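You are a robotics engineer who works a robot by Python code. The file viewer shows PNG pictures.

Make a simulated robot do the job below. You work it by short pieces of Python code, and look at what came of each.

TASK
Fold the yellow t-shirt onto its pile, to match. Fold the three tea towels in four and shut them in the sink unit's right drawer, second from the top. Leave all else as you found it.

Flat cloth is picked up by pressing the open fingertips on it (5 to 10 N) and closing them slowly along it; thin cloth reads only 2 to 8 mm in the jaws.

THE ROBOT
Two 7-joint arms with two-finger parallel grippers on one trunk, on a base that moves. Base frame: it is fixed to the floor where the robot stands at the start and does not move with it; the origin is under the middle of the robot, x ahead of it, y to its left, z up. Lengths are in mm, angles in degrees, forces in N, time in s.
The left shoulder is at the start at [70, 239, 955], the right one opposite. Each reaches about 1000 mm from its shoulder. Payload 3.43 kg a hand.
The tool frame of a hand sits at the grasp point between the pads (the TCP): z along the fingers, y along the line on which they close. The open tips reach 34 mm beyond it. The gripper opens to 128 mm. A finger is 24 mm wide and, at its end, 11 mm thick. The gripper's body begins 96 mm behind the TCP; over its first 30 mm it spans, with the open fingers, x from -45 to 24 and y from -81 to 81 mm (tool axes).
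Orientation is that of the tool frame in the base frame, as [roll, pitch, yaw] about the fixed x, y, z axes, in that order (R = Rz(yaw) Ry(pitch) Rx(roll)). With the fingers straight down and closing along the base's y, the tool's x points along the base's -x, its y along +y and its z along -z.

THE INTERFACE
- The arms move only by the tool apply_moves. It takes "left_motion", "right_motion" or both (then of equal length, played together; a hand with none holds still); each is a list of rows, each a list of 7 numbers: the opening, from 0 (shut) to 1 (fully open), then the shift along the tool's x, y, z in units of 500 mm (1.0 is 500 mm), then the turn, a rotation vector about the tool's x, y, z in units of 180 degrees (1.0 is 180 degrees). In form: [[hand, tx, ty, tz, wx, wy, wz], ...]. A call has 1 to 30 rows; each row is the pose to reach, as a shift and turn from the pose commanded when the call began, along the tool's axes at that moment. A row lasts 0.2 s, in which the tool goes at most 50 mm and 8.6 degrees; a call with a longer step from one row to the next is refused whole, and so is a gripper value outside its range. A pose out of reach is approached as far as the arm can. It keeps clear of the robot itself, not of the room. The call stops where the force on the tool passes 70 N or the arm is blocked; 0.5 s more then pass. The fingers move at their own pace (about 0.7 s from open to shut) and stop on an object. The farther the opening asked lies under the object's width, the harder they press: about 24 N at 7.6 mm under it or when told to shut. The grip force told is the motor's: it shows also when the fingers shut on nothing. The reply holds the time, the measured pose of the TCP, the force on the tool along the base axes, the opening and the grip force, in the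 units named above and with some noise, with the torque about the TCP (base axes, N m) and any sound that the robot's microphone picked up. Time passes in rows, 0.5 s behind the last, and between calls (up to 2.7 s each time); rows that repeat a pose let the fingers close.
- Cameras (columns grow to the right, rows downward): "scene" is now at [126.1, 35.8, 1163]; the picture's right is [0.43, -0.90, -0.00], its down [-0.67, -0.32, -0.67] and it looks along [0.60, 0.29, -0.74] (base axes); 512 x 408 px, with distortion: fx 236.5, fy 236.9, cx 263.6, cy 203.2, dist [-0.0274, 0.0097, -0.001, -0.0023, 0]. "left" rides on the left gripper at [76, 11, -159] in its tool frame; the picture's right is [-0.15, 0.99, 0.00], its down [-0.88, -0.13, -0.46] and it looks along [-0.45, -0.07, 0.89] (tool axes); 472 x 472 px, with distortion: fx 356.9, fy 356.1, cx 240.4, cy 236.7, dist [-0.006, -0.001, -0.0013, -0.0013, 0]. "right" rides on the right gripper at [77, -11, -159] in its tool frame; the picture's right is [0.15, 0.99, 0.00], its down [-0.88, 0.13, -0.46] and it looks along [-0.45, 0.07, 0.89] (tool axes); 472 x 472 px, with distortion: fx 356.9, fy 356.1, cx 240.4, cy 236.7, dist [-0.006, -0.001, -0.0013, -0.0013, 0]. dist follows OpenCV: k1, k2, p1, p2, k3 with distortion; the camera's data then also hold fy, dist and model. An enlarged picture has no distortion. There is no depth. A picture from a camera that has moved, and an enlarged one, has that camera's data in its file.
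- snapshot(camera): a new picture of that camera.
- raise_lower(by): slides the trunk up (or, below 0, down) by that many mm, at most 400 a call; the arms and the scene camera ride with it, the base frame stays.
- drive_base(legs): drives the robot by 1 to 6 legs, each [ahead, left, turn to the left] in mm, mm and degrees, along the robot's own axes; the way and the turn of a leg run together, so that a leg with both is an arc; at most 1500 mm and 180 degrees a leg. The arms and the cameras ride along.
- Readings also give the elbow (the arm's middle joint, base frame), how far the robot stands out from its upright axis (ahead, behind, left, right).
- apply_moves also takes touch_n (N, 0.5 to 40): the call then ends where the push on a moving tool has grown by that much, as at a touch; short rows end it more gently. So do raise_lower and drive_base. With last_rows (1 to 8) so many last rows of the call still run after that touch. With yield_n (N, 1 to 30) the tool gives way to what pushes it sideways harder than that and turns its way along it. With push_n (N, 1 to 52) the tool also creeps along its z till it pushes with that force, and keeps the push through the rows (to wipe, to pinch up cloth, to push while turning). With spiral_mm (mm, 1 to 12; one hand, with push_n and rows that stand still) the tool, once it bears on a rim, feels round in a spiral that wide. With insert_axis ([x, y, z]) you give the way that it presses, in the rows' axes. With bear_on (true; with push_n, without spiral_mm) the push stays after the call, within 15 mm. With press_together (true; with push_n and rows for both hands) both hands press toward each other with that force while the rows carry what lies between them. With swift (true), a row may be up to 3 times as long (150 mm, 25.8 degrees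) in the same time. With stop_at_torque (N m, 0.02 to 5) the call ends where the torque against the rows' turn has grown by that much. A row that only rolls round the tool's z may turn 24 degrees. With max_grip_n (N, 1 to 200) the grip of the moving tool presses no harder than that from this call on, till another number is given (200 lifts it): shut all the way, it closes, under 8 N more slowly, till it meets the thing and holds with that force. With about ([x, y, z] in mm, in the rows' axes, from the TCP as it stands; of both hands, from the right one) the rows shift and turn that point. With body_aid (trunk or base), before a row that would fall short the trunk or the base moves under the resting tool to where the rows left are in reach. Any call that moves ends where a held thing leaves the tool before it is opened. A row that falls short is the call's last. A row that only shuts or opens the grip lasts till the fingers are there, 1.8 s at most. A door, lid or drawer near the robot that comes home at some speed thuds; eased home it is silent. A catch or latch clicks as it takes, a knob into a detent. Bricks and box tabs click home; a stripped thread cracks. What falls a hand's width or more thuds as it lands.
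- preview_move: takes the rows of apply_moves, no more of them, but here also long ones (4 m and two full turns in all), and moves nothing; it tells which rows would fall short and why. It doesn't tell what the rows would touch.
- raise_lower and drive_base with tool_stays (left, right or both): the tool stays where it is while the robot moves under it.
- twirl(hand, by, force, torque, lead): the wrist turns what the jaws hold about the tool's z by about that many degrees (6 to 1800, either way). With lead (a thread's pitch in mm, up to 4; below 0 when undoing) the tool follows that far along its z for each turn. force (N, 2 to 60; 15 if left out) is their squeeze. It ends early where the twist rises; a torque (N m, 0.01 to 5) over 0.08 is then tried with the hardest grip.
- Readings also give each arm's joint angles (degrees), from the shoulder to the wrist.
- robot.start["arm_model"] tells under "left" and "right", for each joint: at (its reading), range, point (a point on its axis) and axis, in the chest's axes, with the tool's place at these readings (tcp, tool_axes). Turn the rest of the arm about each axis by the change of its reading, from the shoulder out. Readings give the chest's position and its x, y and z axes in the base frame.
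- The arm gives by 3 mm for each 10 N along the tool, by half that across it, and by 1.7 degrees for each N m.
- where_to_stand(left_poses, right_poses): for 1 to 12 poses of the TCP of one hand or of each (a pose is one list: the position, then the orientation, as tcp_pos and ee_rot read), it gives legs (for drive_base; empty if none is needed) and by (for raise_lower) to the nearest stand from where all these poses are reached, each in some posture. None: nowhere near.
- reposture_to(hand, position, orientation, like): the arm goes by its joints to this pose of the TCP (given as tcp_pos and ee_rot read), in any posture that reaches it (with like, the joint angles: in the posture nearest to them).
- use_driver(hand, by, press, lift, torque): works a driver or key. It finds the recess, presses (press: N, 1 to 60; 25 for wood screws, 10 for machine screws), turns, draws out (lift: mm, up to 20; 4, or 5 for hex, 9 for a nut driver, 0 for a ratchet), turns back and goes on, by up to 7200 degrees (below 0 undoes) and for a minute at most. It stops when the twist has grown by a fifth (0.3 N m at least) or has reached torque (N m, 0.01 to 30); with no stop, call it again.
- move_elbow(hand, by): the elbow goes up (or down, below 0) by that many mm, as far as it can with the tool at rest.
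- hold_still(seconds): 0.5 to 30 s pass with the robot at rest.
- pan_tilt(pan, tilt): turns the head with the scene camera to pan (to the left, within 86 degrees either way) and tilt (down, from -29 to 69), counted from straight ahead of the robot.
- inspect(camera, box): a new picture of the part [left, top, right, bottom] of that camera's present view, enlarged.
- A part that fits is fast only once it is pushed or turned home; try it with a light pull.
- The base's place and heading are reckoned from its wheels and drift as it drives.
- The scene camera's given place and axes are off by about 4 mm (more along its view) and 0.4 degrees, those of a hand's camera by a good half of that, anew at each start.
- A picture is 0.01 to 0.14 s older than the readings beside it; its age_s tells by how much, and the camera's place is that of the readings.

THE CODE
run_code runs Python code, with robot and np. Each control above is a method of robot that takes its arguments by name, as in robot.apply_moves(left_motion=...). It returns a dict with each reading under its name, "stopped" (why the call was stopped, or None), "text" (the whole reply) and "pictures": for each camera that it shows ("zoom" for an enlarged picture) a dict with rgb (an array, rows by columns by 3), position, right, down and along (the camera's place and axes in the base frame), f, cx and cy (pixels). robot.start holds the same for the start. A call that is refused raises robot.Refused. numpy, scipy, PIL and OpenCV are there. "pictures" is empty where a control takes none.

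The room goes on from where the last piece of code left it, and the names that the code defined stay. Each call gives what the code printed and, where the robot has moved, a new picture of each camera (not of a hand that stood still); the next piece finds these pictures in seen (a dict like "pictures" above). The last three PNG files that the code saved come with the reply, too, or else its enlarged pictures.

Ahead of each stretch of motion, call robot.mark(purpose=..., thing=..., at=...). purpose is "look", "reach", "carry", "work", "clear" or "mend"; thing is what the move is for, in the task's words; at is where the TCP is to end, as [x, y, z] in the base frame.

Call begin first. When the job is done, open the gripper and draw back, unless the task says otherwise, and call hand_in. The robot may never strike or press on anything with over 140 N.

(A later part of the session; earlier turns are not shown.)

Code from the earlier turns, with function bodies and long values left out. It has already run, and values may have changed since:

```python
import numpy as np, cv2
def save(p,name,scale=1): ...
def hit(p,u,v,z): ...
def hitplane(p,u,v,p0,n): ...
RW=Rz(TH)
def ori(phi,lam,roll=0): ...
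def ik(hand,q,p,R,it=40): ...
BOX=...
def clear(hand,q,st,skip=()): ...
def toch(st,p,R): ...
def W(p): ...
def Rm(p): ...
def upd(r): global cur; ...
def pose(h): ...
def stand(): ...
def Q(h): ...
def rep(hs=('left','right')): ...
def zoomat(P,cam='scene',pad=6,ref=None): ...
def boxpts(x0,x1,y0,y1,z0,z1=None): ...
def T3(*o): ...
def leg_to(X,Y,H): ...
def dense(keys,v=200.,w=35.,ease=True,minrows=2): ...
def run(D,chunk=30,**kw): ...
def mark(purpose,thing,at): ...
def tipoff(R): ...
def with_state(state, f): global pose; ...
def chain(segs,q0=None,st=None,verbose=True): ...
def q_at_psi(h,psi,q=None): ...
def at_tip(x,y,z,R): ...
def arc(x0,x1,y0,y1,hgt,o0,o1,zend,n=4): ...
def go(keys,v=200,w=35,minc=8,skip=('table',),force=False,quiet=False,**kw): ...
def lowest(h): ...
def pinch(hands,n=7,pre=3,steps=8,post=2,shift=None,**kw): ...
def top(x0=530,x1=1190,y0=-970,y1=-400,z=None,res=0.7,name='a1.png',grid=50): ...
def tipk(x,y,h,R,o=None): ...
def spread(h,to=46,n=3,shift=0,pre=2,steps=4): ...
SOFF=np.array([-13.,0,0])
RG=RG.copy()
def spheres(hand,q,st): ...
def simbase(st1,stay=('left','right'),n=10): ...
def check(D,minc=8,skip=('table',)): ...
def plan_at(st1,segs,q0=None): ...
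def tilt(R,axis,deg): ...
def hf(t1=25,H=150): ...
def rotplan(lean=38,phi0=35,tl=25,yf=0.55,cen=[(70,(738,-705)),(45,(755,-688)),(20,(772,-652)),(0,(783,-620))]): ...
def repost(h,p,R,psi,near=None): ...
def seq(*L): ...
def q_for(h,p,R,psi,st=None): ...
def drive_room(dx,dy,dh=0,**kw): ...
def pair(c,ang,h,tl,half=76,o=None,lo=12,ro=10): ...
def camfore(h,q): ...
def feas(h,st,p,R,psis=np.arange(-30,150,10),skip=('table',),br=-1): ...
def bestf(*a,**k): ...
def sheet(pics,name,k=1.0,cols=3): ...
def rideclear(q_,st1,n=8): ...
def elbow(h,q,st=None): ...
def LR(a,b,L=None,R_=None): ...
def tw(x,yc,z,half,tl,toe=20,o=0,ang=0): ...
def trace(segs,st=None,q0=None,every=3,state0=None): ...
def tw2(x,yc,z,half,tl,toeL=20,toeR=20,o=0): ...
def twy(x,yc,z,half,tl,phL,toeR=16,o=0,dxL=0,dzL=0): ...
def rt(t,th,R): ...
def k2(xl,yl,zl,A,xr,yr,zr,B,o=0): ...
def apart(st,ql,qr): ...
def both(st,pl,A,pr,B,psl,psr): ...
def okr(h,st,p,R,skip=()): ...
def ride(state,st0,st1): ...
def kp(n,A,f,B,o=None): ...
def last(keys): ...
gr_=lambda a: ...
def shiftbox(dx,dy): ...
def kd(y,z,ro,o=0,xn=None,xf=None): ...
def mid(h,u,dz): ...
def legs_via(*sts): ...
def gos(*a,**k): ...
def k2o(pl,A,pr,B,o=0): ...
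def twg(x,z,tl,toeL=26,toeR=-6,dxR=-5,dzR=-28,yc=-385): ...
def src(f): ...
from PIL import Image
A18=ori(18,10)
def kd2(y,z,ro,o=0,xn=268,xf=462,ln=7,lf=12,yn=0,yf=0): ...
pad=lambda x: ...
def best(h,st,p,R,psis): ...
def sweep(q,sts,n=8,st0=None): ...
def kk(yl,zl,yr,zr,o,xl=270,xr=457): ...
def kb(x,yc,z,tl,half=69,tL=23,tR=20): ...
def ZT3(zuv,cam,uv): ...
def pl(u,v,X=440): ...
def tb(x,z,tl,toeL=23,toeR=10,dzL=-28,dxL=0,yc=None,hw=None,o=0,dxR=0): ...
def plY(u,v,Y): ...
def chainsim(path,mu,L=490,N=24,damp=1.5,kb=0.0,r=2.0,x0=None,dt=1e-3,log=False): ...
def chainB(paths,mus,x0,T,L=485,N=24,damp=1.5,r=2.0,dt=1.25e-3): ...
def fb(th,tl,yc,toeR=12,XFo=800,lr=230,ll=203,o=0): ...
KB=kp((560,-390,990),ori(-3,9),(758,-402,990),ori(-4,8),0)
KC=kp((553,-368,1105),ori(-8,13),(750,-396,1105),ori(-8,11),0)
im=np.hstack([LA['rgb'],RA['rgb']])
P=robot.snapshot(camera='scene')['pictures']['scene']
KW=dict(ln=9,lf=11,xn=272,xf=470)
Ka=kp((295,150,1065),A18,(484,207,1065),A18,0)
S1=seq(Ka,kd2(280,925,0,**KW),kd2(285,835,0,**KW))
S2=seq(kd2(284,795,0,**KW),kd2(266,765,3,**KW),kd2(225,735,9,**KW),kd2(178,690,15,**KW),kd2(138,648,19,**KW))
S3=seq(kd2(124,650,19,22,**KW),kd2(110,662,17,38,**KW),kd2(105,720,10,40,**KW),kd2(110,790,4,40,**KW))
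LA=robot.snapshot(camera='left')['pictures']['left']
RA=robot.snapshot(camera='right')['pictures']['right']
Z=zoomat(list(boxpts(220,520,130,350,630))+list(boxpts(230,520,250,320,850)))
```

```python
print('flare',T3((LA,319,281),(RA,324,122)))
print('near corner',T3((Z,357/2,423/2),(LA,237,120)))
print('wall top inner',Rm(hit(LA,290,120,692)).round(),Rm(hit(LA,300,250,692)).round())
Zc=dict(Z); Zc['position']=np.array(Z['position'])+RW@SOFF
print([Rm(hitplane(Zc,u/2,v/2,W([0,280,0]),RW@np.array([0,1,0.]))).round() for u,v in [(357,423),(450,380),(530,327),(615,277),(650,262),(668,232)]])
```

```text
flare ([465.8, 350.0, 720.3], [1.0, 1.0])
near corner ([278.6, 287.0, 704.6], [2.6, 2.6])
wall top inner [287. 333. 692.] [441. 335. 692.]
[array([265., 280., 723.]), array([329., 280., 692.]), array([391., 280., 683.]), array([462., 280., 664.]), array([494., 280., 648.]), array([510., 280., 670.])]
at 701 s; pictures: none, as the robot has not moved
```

```python
S2=seq(kd2(267,818,0,**KW),kd2(263,788,0,**KW),kd2(245,762,3,**KW),kd2(205,734,9,**KW),kd2(160,694,15,**KW),kd2(120,657,19,**KW))
mark('carry','blue tea towel',(277,110,690))
r=gos(S2,v=120)
LA=robot.snapshot(camera='left')['pictures']['left']; RA=robot.snapshot(camera='right')['pictures']['right']
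Z=zoomat(list(boxpts(210,540,-30,350,630))); save(Z,'a1.png',2)
```

```text
left rows 14 err 0.1 clear (38, 'dpanel', 'body', 13) table (260, 13) psi 74..91 end 74 lim 31 q [  37.    8. -108.   72.   16.  -62.   40.]
right rows 14 err 0.1 clear (23, 'h1', 'body', 10) table (146, 13) psi 68..73 end 73 lim 28 q [ 31.  23. -82.  69.  16. -48. 133.]
 arms apart (32, 0)
  >> ["left joints allow a turn about the tool's z of: [240.0, -190.0]", "right joints allow a turn about the tool's z of: [110.0, -360.0]", 'stops so far: 1']
t 705.6 stopped None stand [  59.1 -266.6   58.8 1454.5]
 l p [276.8 108.2 690. ] z [0.15, 0.33, -0.93] y [-0.0, 0.94, 0.33] F [-0.4 -0.2  0.6] w 4.2 g 24.3
    q [  37.    9. -108.   73.   15.  -62.   40.] psi 74 clear (41, 'dpanel', 'body')
 r p [472.3 108.2 690.2] z [0.19, 0.32, -0.93] y [0.01, 0.95, 0.33] F [ 2.3  1.8 -0.1] w 2.5 g 23.4
    q [ 31.  23. -82.  70.  16. -48. 132.] psi 73 clear (24, 'h1', 'body')
at 706 s; pictures: scene, right, left, a1.png
```

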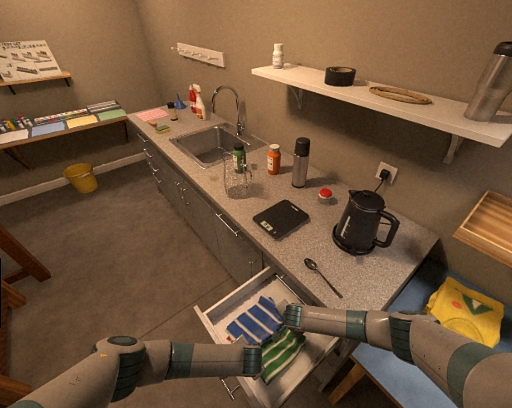

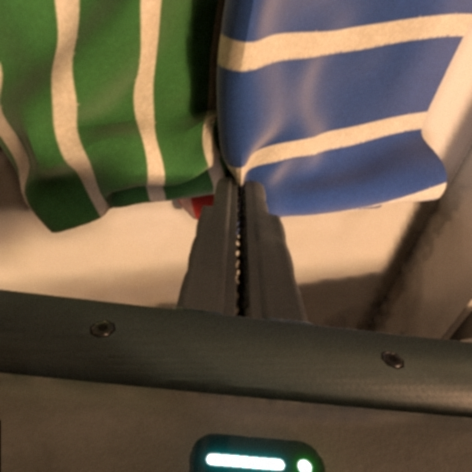

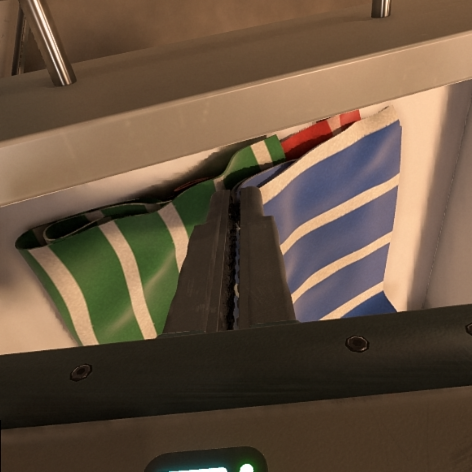

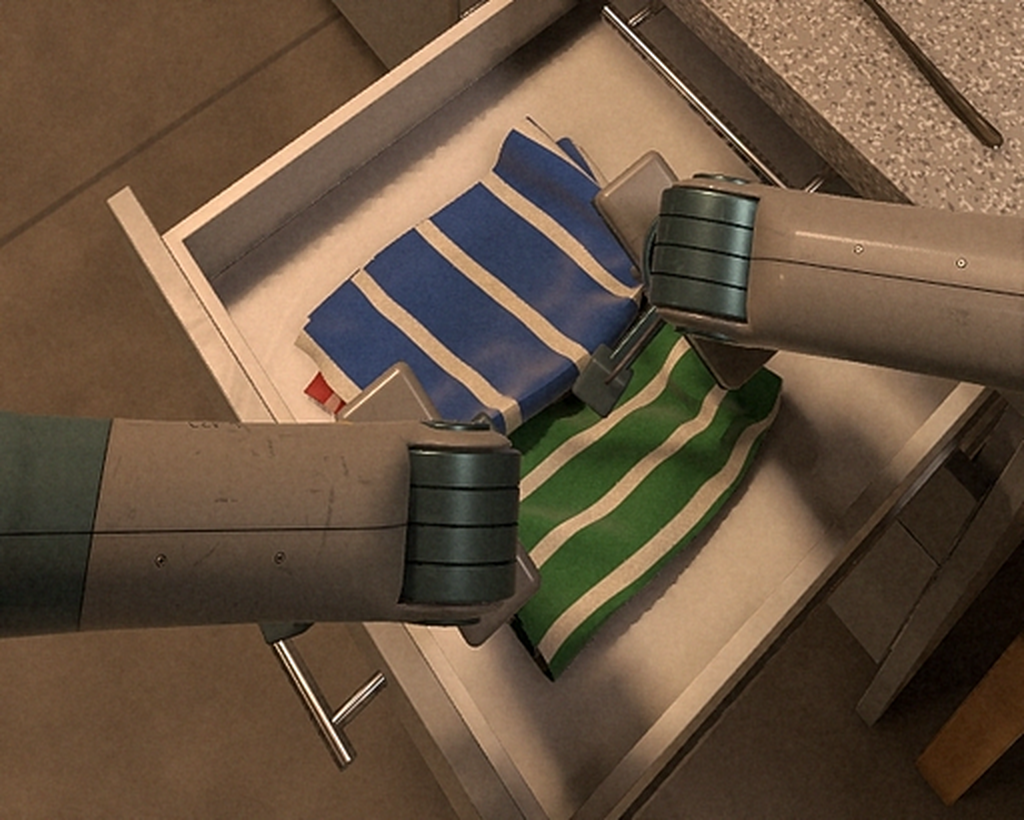

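```python
mark('clear','blue tea towel',(276,100,850))
S3=seq(kd2(110,658,19,22,**KW),kd2(99,667,17,38,**KW),kd2(96,725,10,40,**KW),kd2(100,815,3,40,**KW))
r=gos(S3,v=130)
LA=robot.snapshot(camera='left')['pictures']['left']; RA=robot.snapshot(camera='right')['pictures']['right']
Z=zoomat(list(boxpts(210,540,-30,350,630))); save(Z,'a1.png',2)
im=np.hstack([LA['rgb'],RA['rgb']]); Image.fromarray(im).resize((1888,944),Image.LANCZOS).save('a3.png')
```

```text
left rows 10 err 0.1 clear (38, 'dpanel', 'body', 0) table (254, 1) psi 73..77 end 77 lim 31 q [  49.   20. -100.  102.   39.  -71.   34.]
right rows 10 err 0.1 clear (23, 'h1', 'body', 0) table (136, 2) psi 73..74 end 73 lim 33 q [ 43.  29. -81.  93.  37. -82. 127.]
 arms apart (32, 0)
  >> ["left joints allow a turn about the tool's z of: [240.0, -200.0]", "right joints allow a turn about the tool's z of: [100.0, -330.0]", 'stops so far: 1']
t 708.2 stopped None stand [  59.2 -265.6   58.8 1453.5]
 l p [276.   98.9 849.6] z [0.16, 0.05, -0.99] y [-0.0, 1.0, 0.05] F [ 0.4 -0.6  0.1] w 38.9 g 0.0
    q [  50.   20. -101.  102.   39.  -71.   35.] psi 78 clear (218, 'dpanel', 'body')
 r p [471.9  98.  850.6] z [0.19, 0.05, -0.98] y [-0.0, 1.0, 0.05] F [2.1 1.3 0.1] w 38.4 g 0.1
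    q [ 43.  29. -82.  94.  37. -82. 128.] psi 73 clear (63, 'counter', 'body')
at 708 s; pictures: scene, right, left, a1.png, a3.png
```

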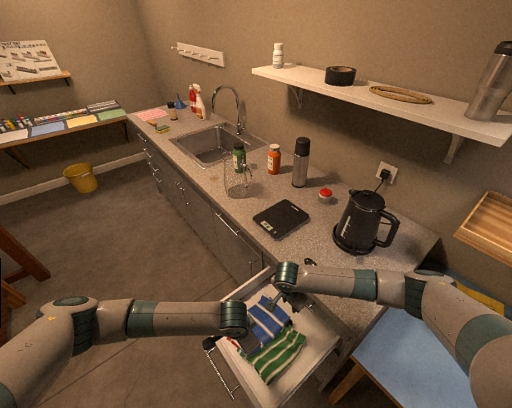

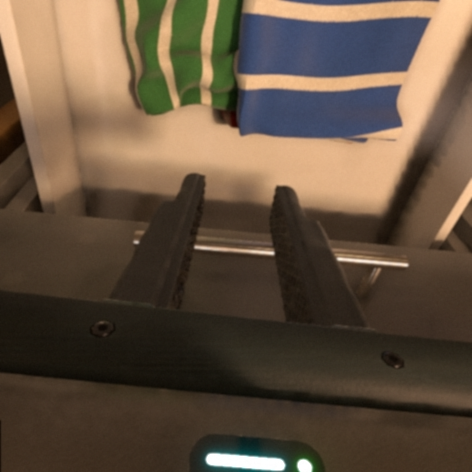

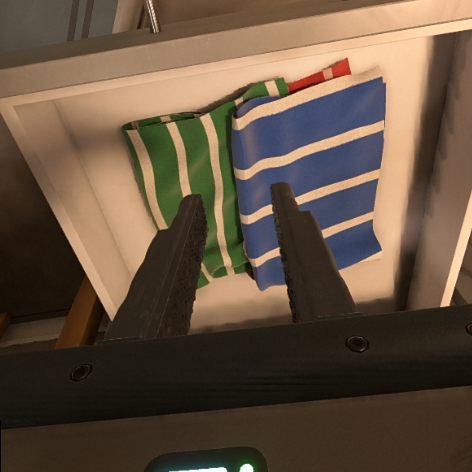

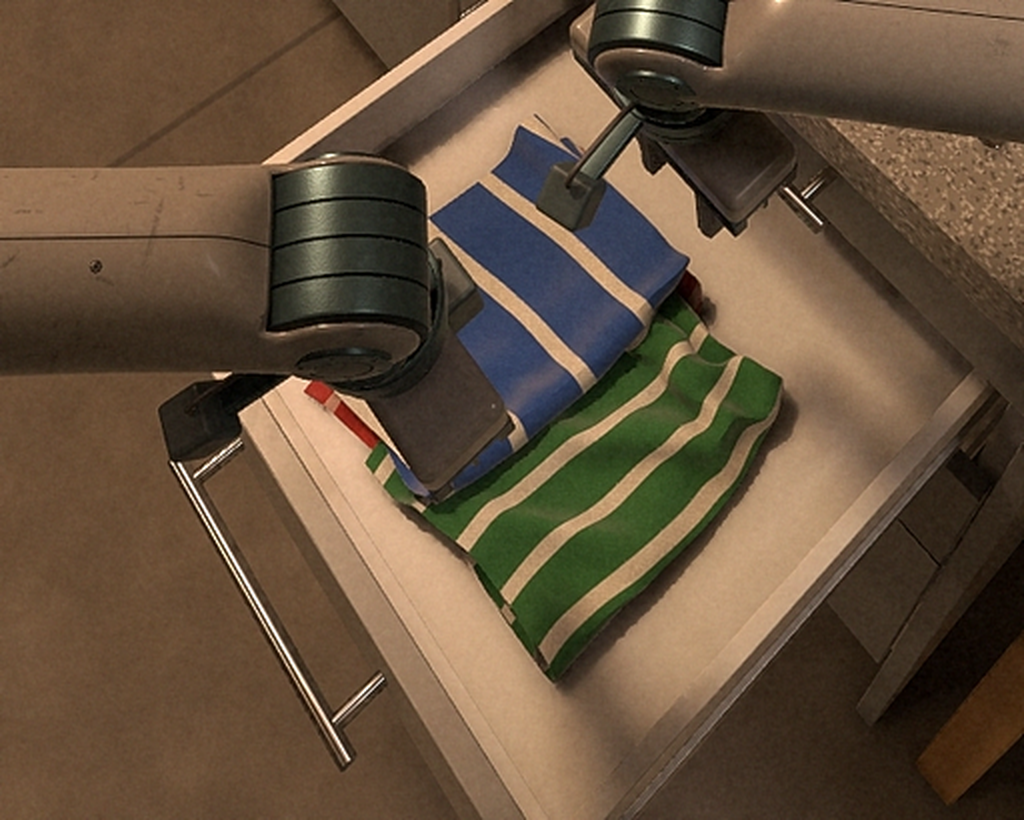

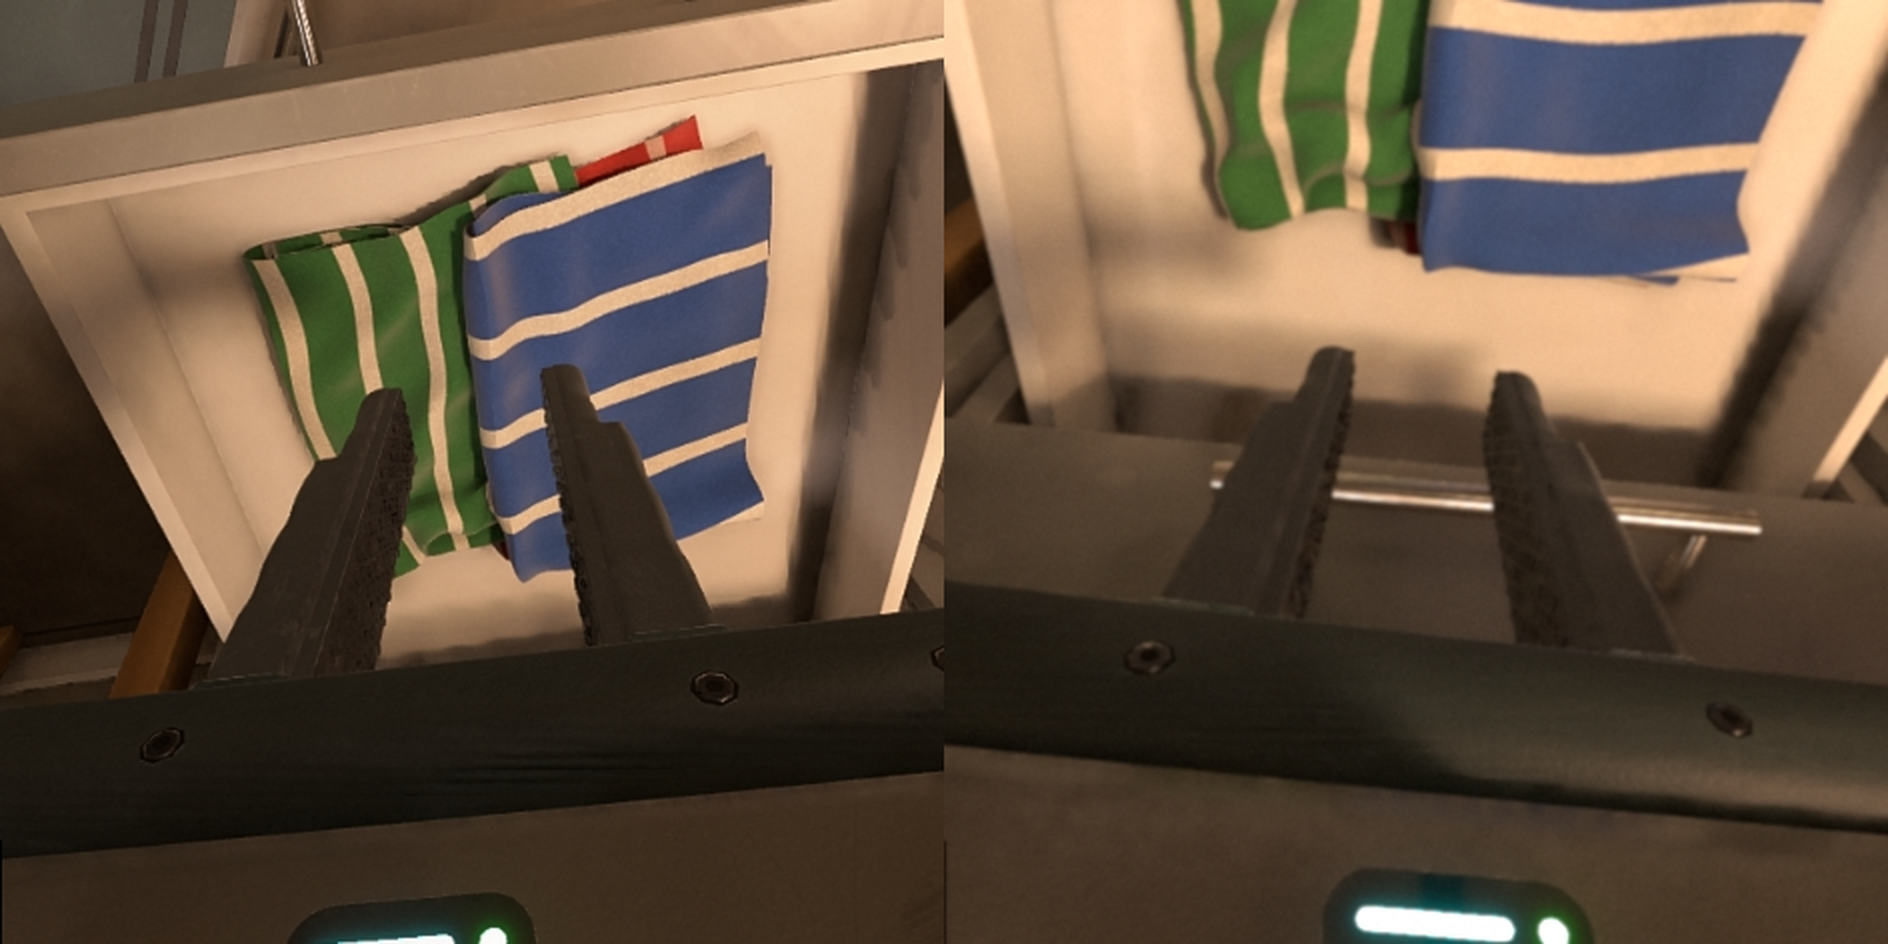

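```python
print('blue far corner',LR((520,578),(1428,270)),'stripe',LR((512,527),(1432,165)),'tail corner',LR((763,498),(1746,252)))
print('blue stripe 2/3',T3((LA,485/2,438/2),(RA,(1440-944)/2,14/2)))
print('post base',T3((LA,308/2,62/2),(Z,382/2,680/2)))
print('top handle ends',Rm(hit(RA,(1213-944)/2,484/2,800)).round())
for zt in (692,724): print(zt,Rm(hit(LA,100/2,122/2,zt)).round(),Rm(hit(LA,800/2,15/2,zt)).round())
BOXS=dict(BOX)
PH=ori(8,58)
st_low=(stand()[0],stand()[1],stand()[2],1345)
for X in (150,199,380,570):
    print(X,okr('left',st_low,np.array([X,140,692.])-34*PH[:,2],PH,skip=('dpanel','dhandle','dwallL','dwallR','dfloor','cab')))
```

```text
blue far corner ([500.7, 106.1, 665.4], [1.4, 1.4]) stripe ([452.6, 103.3, 669.8], [1.4, 1.4]) tail corner ([476.0, 263.3, 653.0], [0.9, 0.9])
blue stripe 2/3 ([399.7, 97.9, 650.9], [0.1, 0.1])
post base ([202.8, 55.3, 673.5], [3.0, 3.0])
top handle ends [532.  34. 800.]
692 [206. -24. 692.] [211. 240. 692.]
724 [202. -10. 724.] [207. 226. 724.]
150 0..140(15) best (np.float64(31.9), 120)
199 -10..130(15) best (np.float64(31.5), 110)
380 -20..120(15) best (np.float64(30.5), 80)
570 10..110(11) best (np.float64(11.4), 60)
at 708 s; pictures: none, as the robot has not moved
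```

```python
def tipc(x,y,z,R,o): return (np.array([x,y,z],float)-34*R[:,2],R,o)
Lk=[tipc(225,120,850,ori(4,30),20),tipc(165,140,806,PH,0)]
Rk=[tipc(455,65,960,ori(12,12),45),tipc(430,-50,1120,ori(35,15),60)]
q1=chain([{'left':Lk,'right':Rk}])
st0=stand(); st_low=(st0[0],st0[1],st0[2],st0[3]-110)
print([clear(h,q1[h],st_low) for h in q1])
s1=ride({'left':Lk[-1],'right':Rk[-1]},st0,st_low)
for k in ('dpanel','dhandle','dwallL','dwallR','dfloor'): BOX.pop(k)
trace([{'left':[tipc(380,136,696,PH,0),tipc(565,133,696,PH,0)]},{'left':[tipc(440,130,740,ori(12,52),40),tipc(330,90,900,ori(30,30),60)]}],st=st_low,q0=q1,state0=s1,every=3)
BOX.update(BOXS)
```

```text
left rows 12 err 0.1 clear (195, 'dpanel', 'body', 11) table (337, 0) psi 78..92 end 87 lim 27 q [  2.  46. -62. 101. -32.  -6.  59.]
right rows 12 err 82.0 clear (67, 'counter', 'body', 0) table (248, 0) psi 73..79 end 79 lim 8 q [  69.   39.  -81.  135.   71. -107.  117.]
 arms apart (36, 0)
[(133, 'dhandle', 'body'), (103, 'shelf', 'elbow')]
0  |l [144 136 714] q[  3  45 -63 101 -31  -7  59] psi86 cf46 437h1/body
3  |l [240 134 714] q[ 15  37 -74  97 -25 -15  59] psi71 cf45 341h1/body
6  |l [356 132 714] q[ 25  25 -80  87 -19 -20  57] psi61 cf44 225h1/body
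9  |l [471 130 714] q[ 31  10 -83  72 -15 -19  57] psi56 cf44 110h1/body
12  |l [536 129 714] q[ 34   1 -83  59 -13 -16  58] psi55 cf45 45h1/body

0  |l [529 129 715] q[ 34   2 -84  61 -13 -17  58] psi56 cf45 52h1/body
3  |l [434 126 748] q[ 34  16 -87  86  -8 -33  57] psi62 cf42 139h1/body
6  |l [352 109 831] q[ 38  23 -87 113   6 -65  57] psi62 cf34 195counter/body
9  |l [317  84 922] q[ 42  19 -82 128  19 -95  63] psi57 cf23 233counter/body
10  |l [315  82 929] q[ 43  18 -81 128  20 -97  64] psi56 cf22 237counter/body
at 708 s; pictures: none, as the robot has not moved
```

```python
def evalpush(yaw,ln,dz=110):
    PH=ori(yaw,ln); Lk=[tipc(225,120,850,ori(yaw/2,(9+ln)/2),20),tipc(165,140,696+dz,PH,0)]
    st0=stand(); stl=(st0[0],st0[1],st0[2],st0[3]-dz); q=Q('left'); m6=[];e_=0;cl=[];lim=[]
    for p,R,o in dense({'left':Lk})['left']:
        q,e=ik('left',q,*toch(st0,p,R)); m6.append(q[5]); e_=max(e_,e*300)
    for X in np.linspace(165,566,14):
        p,R,o=tipc(X,140-(X-165)*0.017,696,PH,0); q,e=ik('left',q,*toch(stl,p,R)); m6.append(q[5]); e_=max(e_,e*300); lim.append(np.minimum(q-RG[:,0],RG[:,1]-q).min())
    return round(max(m6)),round(e_,1),round(min(lim)),clear('left',q,stl,('dpanel','dhandle','dwallL','dwallR','dfloor')),q.round()
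for yaw,ln in ((8,50),(20,50),(30,52),(30,58),(0,48),(15,47)): print(yaw,ln,evalpush(yaw,ln))
for tgt in ((480,-10,1090,35,22),(500,40,1090,40,20),(490,20,1070,40,22)):
    chain([{'right':[tipc(465,80,950,ori(14,13),45),tipc(*tgt[:3],ori(*tgt[3:]),60)]}])
```

```text
8 50 (-19, np.float64(0.1), 23, (27, 'h1', 'body'), array([ 41.,   0., -92.,  61.,   6., -24.,  50.]))
20 50 (-33, np.float64(0.1), 21, (11, 'h1', 'body'), array([ 36.,  -2., -85.,  62.,  -7., -35.,  61.]))
30 52 (-42, np.float64(0.1), 17, (-1, 'h1', 'body'), array([ 32.,  -6., -82.,  60., -19., -42.,  72.]))
30 58 (-37, np.float64(0.1), 17, (10, 'h1', 'body'), array([ 27.,  -6., -78.,  58., -34., -37.,  78.]))
0 48 (-15, np.float64(0.1), 23, (32, 'h1', 'body'), array([  48.,    0., -101.,   58.,   23.,  -17.,   40.]))
15 47 (-31, np.float64(0.1), 22, (12, 'h1', 'body'), array([ 40.,  -1., -89.,  62.,   4., -33.,  53.]))
right rows 11 err 54.2 clear (67, 'counter', 'body', 0) table (248, 0) psi 73..79 end 79 lim 8 q [  62.   42.  -81.  134.   53. -107.  110.]
 arms apart (20, 3)
right rows 10 err 0.1 clear (68, 'counter', 'body', 0) table (249, 0) psi 73..81 end 81 lim 8 q [  64.   45.  -81.  136.   51. -102.  104.]
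 arms apart (21, 3)
right rows 10 err 0.1 clear (68, 'counter', 'body', 0) table (249, 0) psi 73..82 end 82 lim 4 q [  61.   46.  -84.  140.   45. -102.  107.]
 arms apart (21, 3)
at 708 s; pictures: none, as the robot has not moved
```

```python
print(evalpush(14,53))
PH=ori(14,53)
Lk=[tipc(225,120,850,ori(7,31),20),tipc(168,140,806,PH,0)]
Rk=[tipc(478,100,960,ori(14,12),45),tipc(505,110,1110,ori(40,18),60)]
mark('reach','right drawer, second from the top',(142,133,716))
r=gos({'left':Lk,'right':Rk},v=220,w=40)
r=upd(robot.raise_lower(by=-110)); rep()
p,R=pose('left'); print('tip',p+34*R[:,2])
LA=robot.snapshot(camera='left')['pictures']['left']
Z=zoomat(list(boxpts(130,540,-110,390,700))); save(Z,'a1.png',2)
```

```text
(-22, np.float64(0.1), 23, (26, 'h1', 'body'), array([ 36.,  -0., -86.,  61.,  -8., -27.,  58.]))
left rows 10 err 0.1 clear (191, 'dpanel', 'body', 9) table (338, 0) psi 78..89 end 88 lim 27 q [  9.  47. -74. 105. -32. -22.  67.]
right rows 10 err 0.1 clear (67, 'counter', 'body', 0) table (249, 0) psi 73..78 end 78 lim 14 q [  68.   39.  -78.  124.   57. -101.   98.]
 arms apart (38, 0)
  >> ["left joints allow a turn about the tool's z of: [290.0, -250.0]", "right joints allow a turn about the tool's z of: [80.0, -290.0]", 'stops so far: 1']
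t 710.8 stopped None stand [  57.7 -266.1   58.8 1454.6]
 l p [141.1 134.4 826.7] z [0.78, 0.19, -0.6] y [-0.24, 0.97, 0.0] F [ 1.7 -0.4  0. ] w 0.0 g 17.8
    q [  8.  47. -72. 106. -30. -21.  65.] psi 87 clear (194, 'dpanel', 'body')
 r p [ 496.4  103.9 1142.2] z [0.24, 0.2, -0.95] y [-0.64, 0.77, 0.0] F [ 1.6  0.7 -0.6] w 60.5 g 0.1
    q [  68.   40.  -78.  125.   57. -100.   98.] psi 78 clear (153, 'shelf', 'elbow')
t 712.7 stopped None stand [  57.6 -266.2   58.8 1344.2]
 l p [141.  134.3 717.8] z [0.77, 0.19, -0.6] y [-0.24, 0.97, 0.0] F [ 1.  -0.3  0.2] w 0.0 g 18.6
    q [  9.  47. -73. 106. -31. -22.  66.] psi 87 clear (126, 'dpanel', 'body')
 r p [ 496.4  103.9 1032.5] z [0.24, 0.2, -0.95] y [-0.64, 0.77, 0.0] F [ 1.3  1.  -0.1] w 60.5 g 0.0
    q [  69.   40.  -78.  125.   57. -100.   98.] psi 79 clear (102, 'shelf', 'elbow')
tip [167.3 140.9 697.3]
at 713 s; pictures: scene, right, left, a1.png
```

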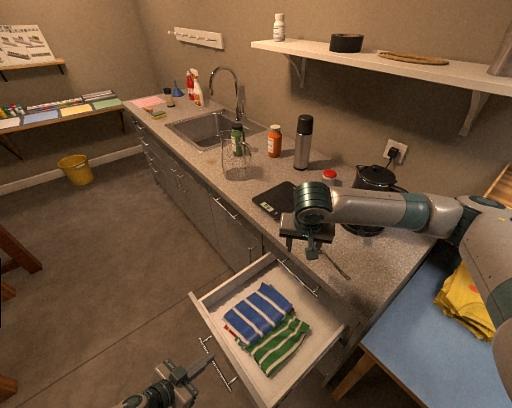

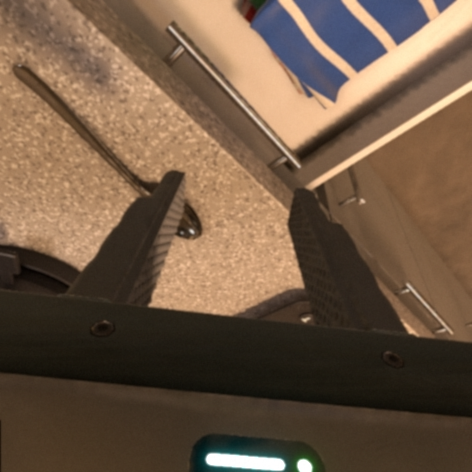

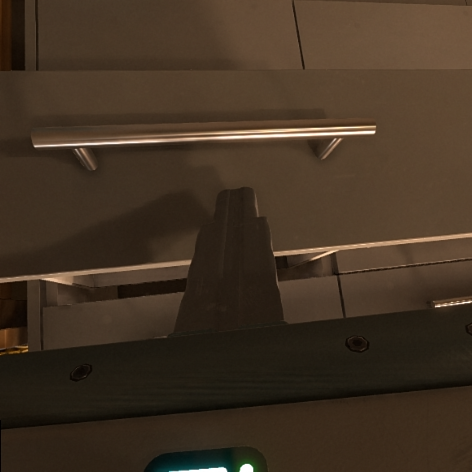

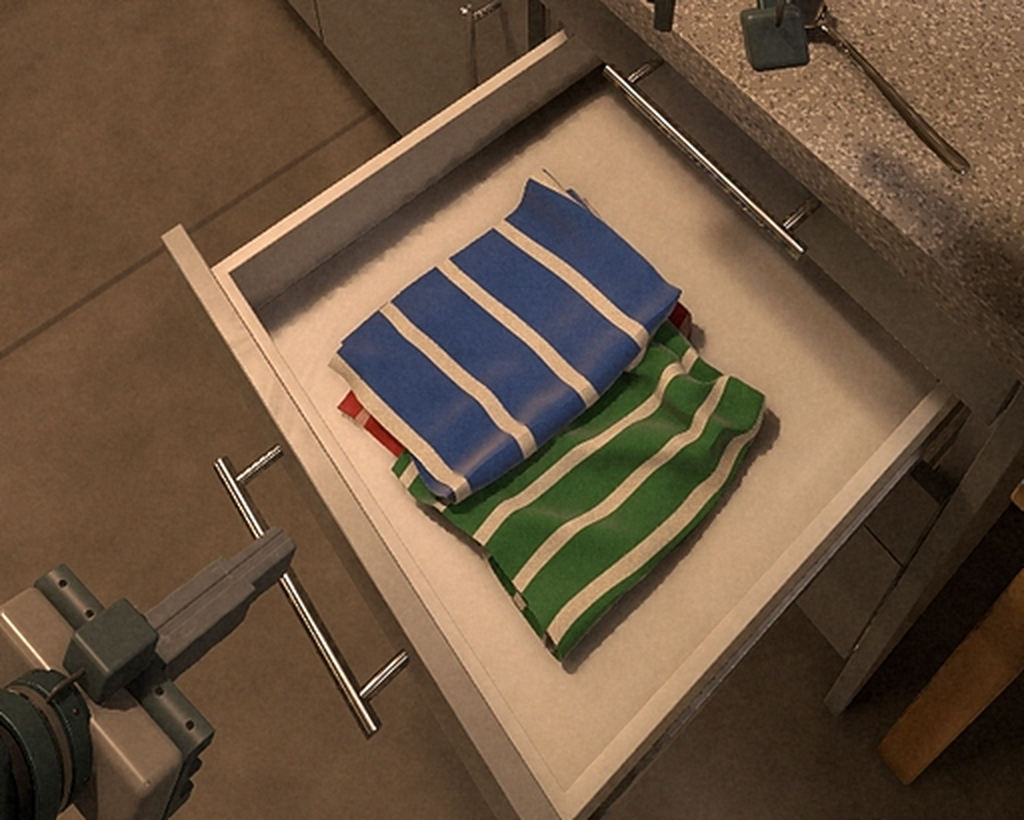

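```python
a=T3((LA,90,166),(Z,405/2,657/2)); b=T3((LA,325,155),(Z,279/2,451/2)); print(a,b)
XP=(a[0][0]+b[0][0])/2; print(XP)
assert 190<XP<215
for k in ('dpanel','dhandle','dwallL','dwallR','dfloor'): BOX.pop(k,None)
mark('work','right drawer, second from the top',(530,127,716))
r=gos({'left':[tipc(XP-4,140,696,PH,0)]},v=40,quiet=True,skip=('table','cab'))
r=gos({'left':[tipc(XP-10+340,134.5,696,PH,0)]},v=110,skip=('table','cab'))
print(r['text'][-400:])
Z=zoomat(list(boxpts(450,620,-130,390,560))+list(boxpts(450,620,-130,390,880))); save(Z,'a1.png',2)
```

```text
([205.2, 54.9, 655.7], [4.5, 4.5]) ([206.0, 217.5, 654.6], [1.0, 1.0])
205.6
  >> ["left joints allow a turn about the tool's z of: [290.0, -240.0]", 'stops so far: 1']
left rows 18 err 0.0 clear (56, 'h1', 'body', 17) table (194, 17) psi 55..79 end 55 lim 27 q [ 34.   4. -85.  67.  -8. -28.  57.]
 arms apart (218, 17)
  >> ["left joints allow a turn about the tool's z of: [300.0, -100.0]", 'stops so far: 1']
t 718.6 stopped None stand [  59.4 -266.3   58.8 1344.4]
 l p [509.7 127.5 715.4] z [0.77, 0.2, -0.6] y [-0.25, 0.97, 0.0] F [-3.   0.9 -0.9] w 0.0 g 18.7
    q [ 34.   4. -84.  68.  -9. -29.  57.] psi 54 clear (54, 'h1', 'body')
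ight_elbow: [704.0, -37.0, 1225.0]
left joints allow a turn about the tool's z of: [300.0, -100.0]
trunk travel left (down, up): [-825.0, 115.0]
robot x, y, heading: [108.5, -252.8, 70.9]
stands out: [610.0, 300.0, 310.0, 560.0]
chest position: [113.5, -248.1, 1344.4]
chest axes: [[0.329, 0.9443, -0.0037], [-0.9443, 0.329, 0.0008], [0.002, 0.0033, 1.0]]
head pan, tilt: [-8.1, 40.1]
stops so far: 1
at 719 s; pictures: scene, left, a1.png
```

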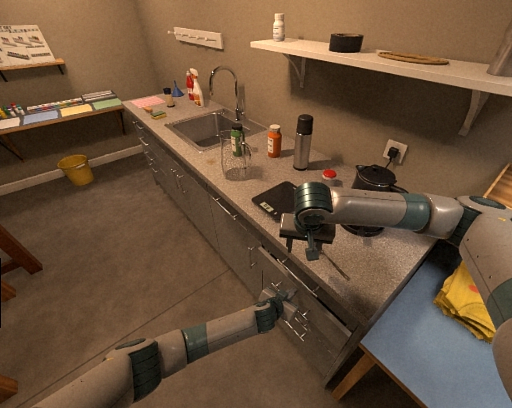

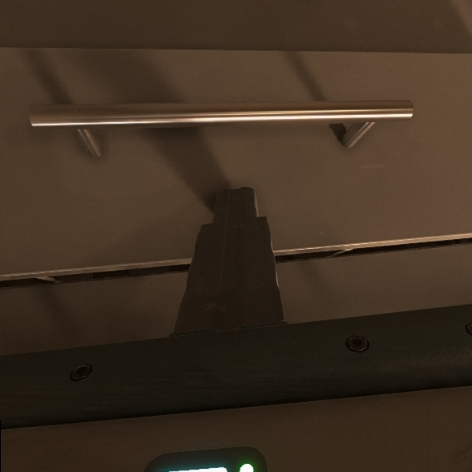

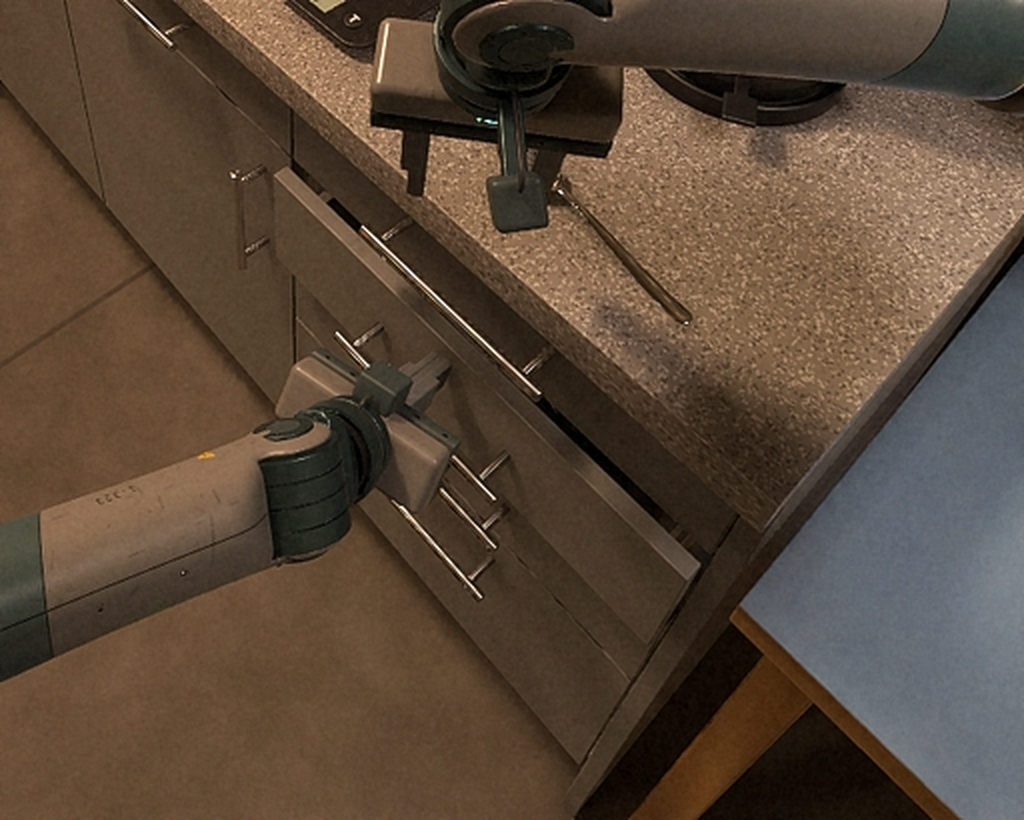

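```python
r=go({'left':[tipc(XP-10+380,133.8,696,PH,0)]},v=25,skip=('table','cab'),touch_n=9,minc=5)
print([l for l in r['text'].split('\n') if 'sound' in l or 'thud' in l or 'click' in l or 'stop' in l])
p,R=pose('left'); print('tip',p+34*R[:,2])
Z=zoomat(list(boxpts(450,620,-130,390,560))+list(boxpts(450,620,-130,390,880))); save(Z,'a1.png',2)
```

```text
left rows 11 err 0.1 clear (16, 'h1', 'body', 10) table (182, 10) psi 54..54 end 54 lim 21 q [ 36.  -2. -84.  58.  -7. -25.  57.]
 arms apart (208, 9)
  >> ["left joints allow a turn about the tool's z of: [300.0, -80.0]", 'heard: click', 'stops so far: 1', "stopped in row 9 (left hand): the force on the tool changed by as much as was asked; the commanded pose now lies on the row's line, as far along as the tool got"]
STOPPED stopped in row 9 (left hand): the force on the tool changed by as much as was asked; the commanded pose now lies on the row's line, as far along as the tool got
t 720.8 stopped stopped in row 9 (left hand): the force on the tool changed by as much as was asked; the commanded pose now lies on the row's line, as far along as the tool got stand [  60.2 -266.6   58.8 1344.5]
 l p [535.7 127.3 716.3] z [0.77, 0.19, -0.6] y [-0.24, 0.97, 0.0] F [-0.7 -0.7  0.2] w 0.0 g 18.1
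    q [ 35.   0. -84.  62.  -7. -27.  56.] psi 54 clear (28, 'h1', 'body')
['heard: click', 'stops so far: 1', "stopped in row 9 (left hand): the force on the tool changed by as much as was asked; the commanded pose now lies on the row's line, as far along as the tool got"]
tip [562.  133.9 695.8]
at 721 s; pictures: scene, left, a1.png
```

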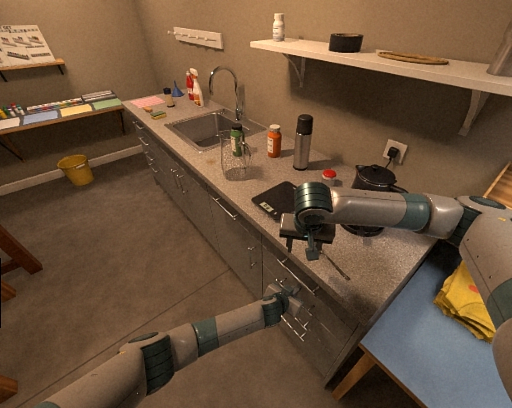

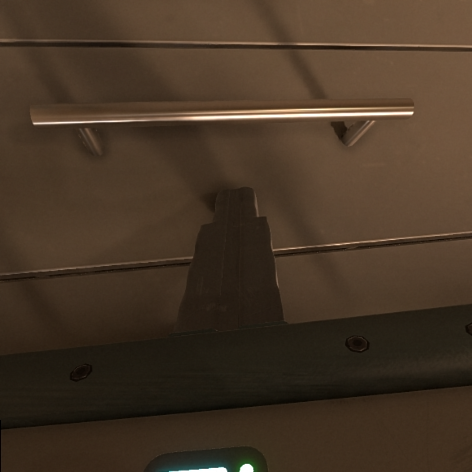

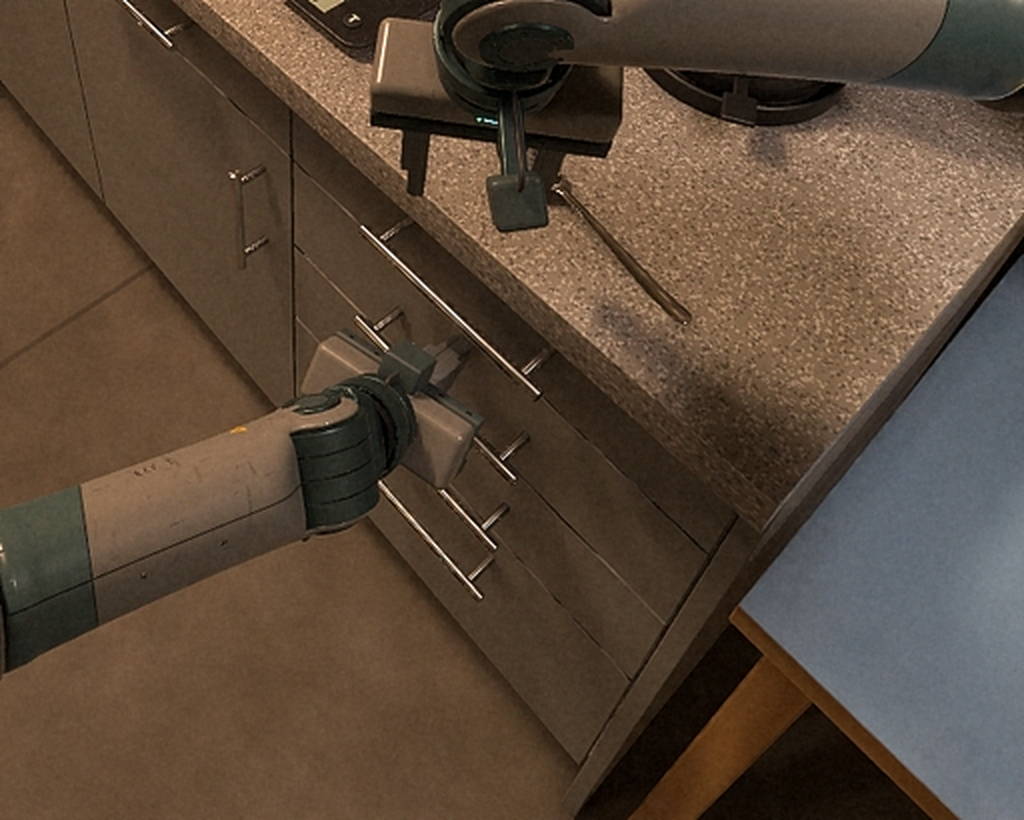

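```python
mark('clear','right drawer, second from the top',(330,125,800))
r=gos({'left':[tipc(490,134,715,PH,20),tipc(350,135,775,ori(18,42),60)]},v=180,skip=('table','cab'),minc=5)
Z=zoomat(list(boxpts(450,620,-130,390,450))+list(boxpts(450,620,-130,390,880))); save(Z,'a1.png',2)
Z=zoomat(list(boxpts(780,1120,-480,-200,780))+list(boxpts(780,1120,-480,-200,850))); save(Z,'a2.png',2)
P=robot.snapshot(camera='scene')['pictures']['scene']; save(P,'a3.png',2)
```

```text
left rows 9 err 0.1 clear (36, 'h1', 'body', 0) table (187, 0) psi 54..64 end 64 lim 24 q [ 35.  28. -86. 110.   5. -57.  53.]
 arms apart (211, 0)
  >> ["left joints allow a turn about the tool's z of: [290.0, -180.0]", 'stops so far: 1']
t 723.4 stopped None stand [  58.8 -266.3   58.8 1344.5]
 l p [327.7 129.2 799.8] z [0.64, 0.2, -0.74] y [-0.3, 0.95, -0.0] F [ 0.9 -0.3 -0.2] w 61.1 g 0.1
    q [ 35.  28. -86. 110.   5. -57.  53.] psi 64 clear (220, 'counter', 'body')
at 723 s; pictures: scene, left, a1.png, a2.png, a3.png
```

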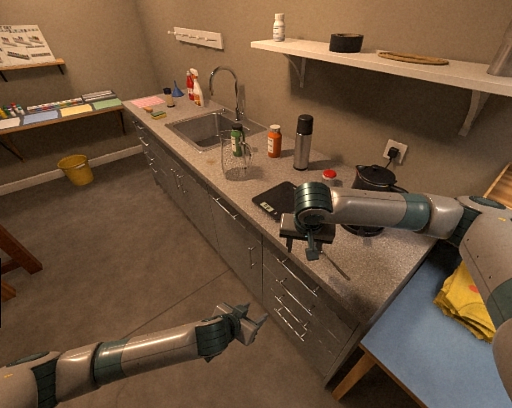

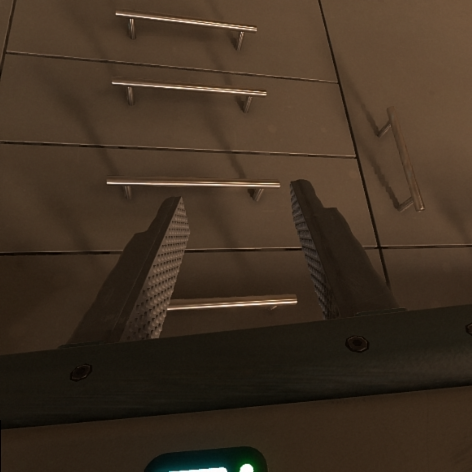

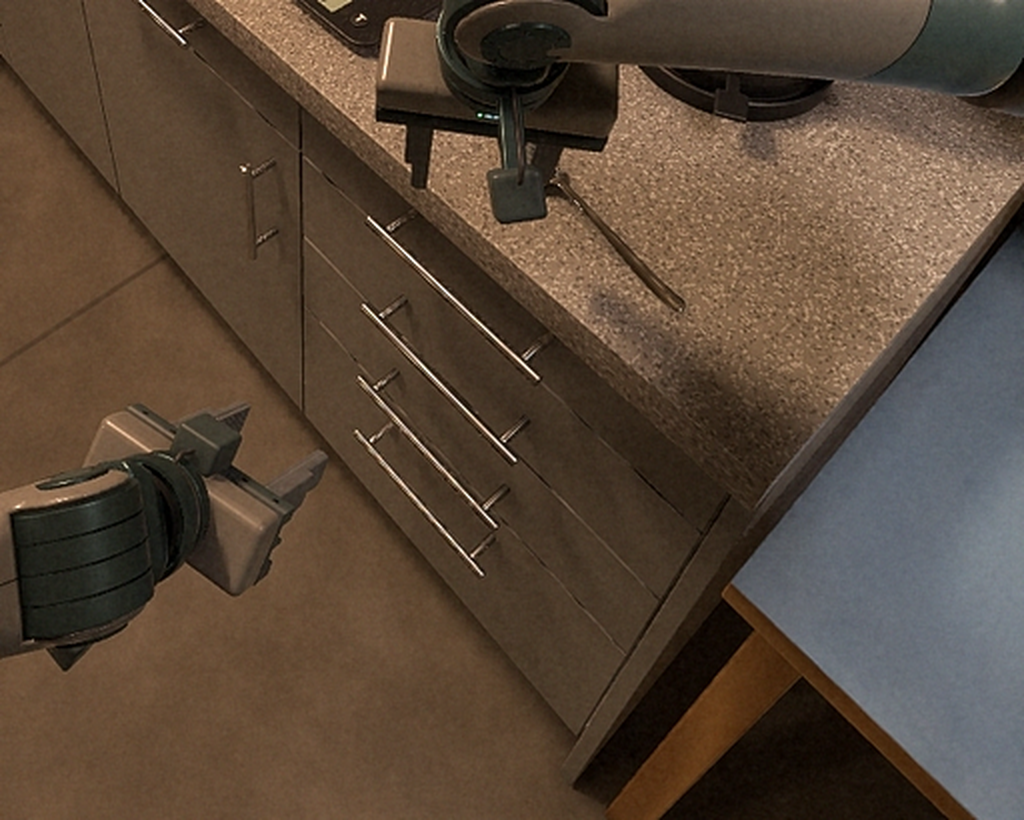

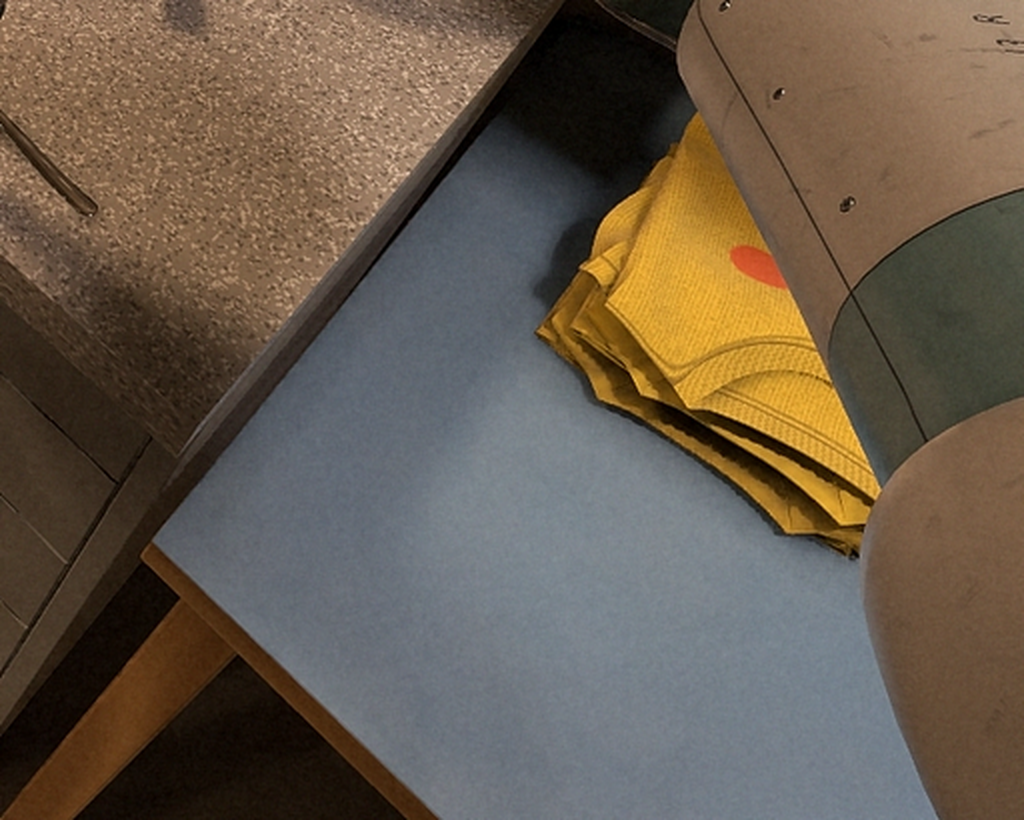

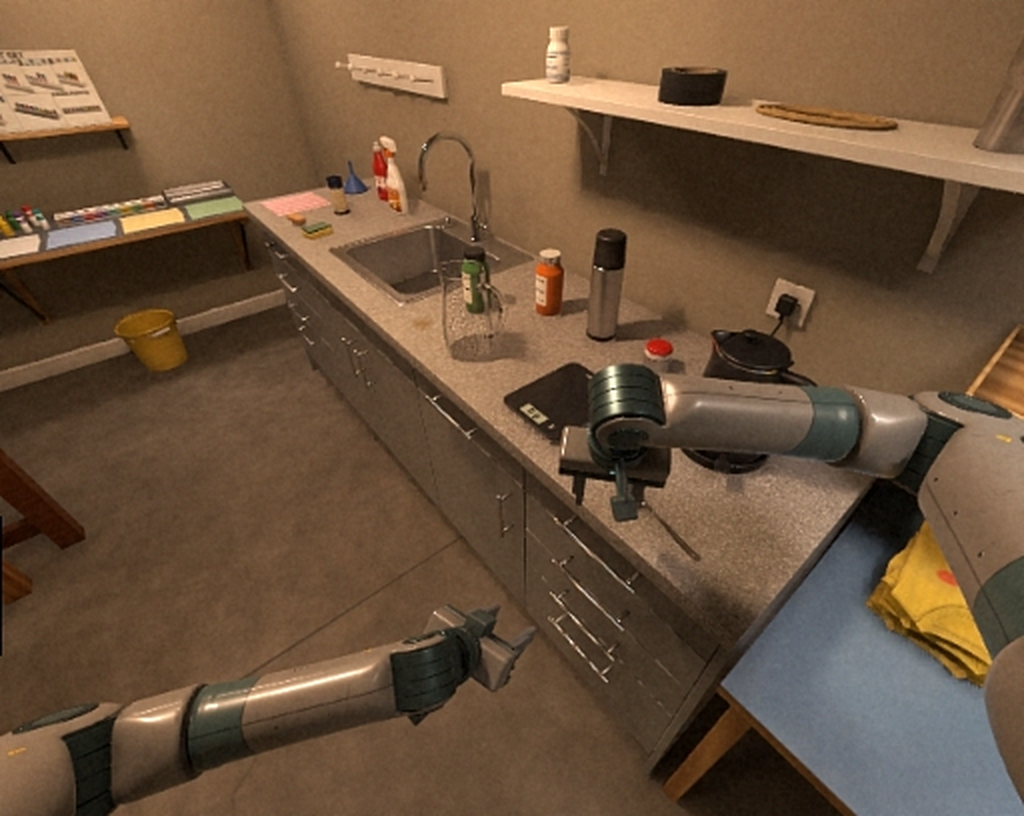

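Request:
hand_in()

```text
Handed in.
```

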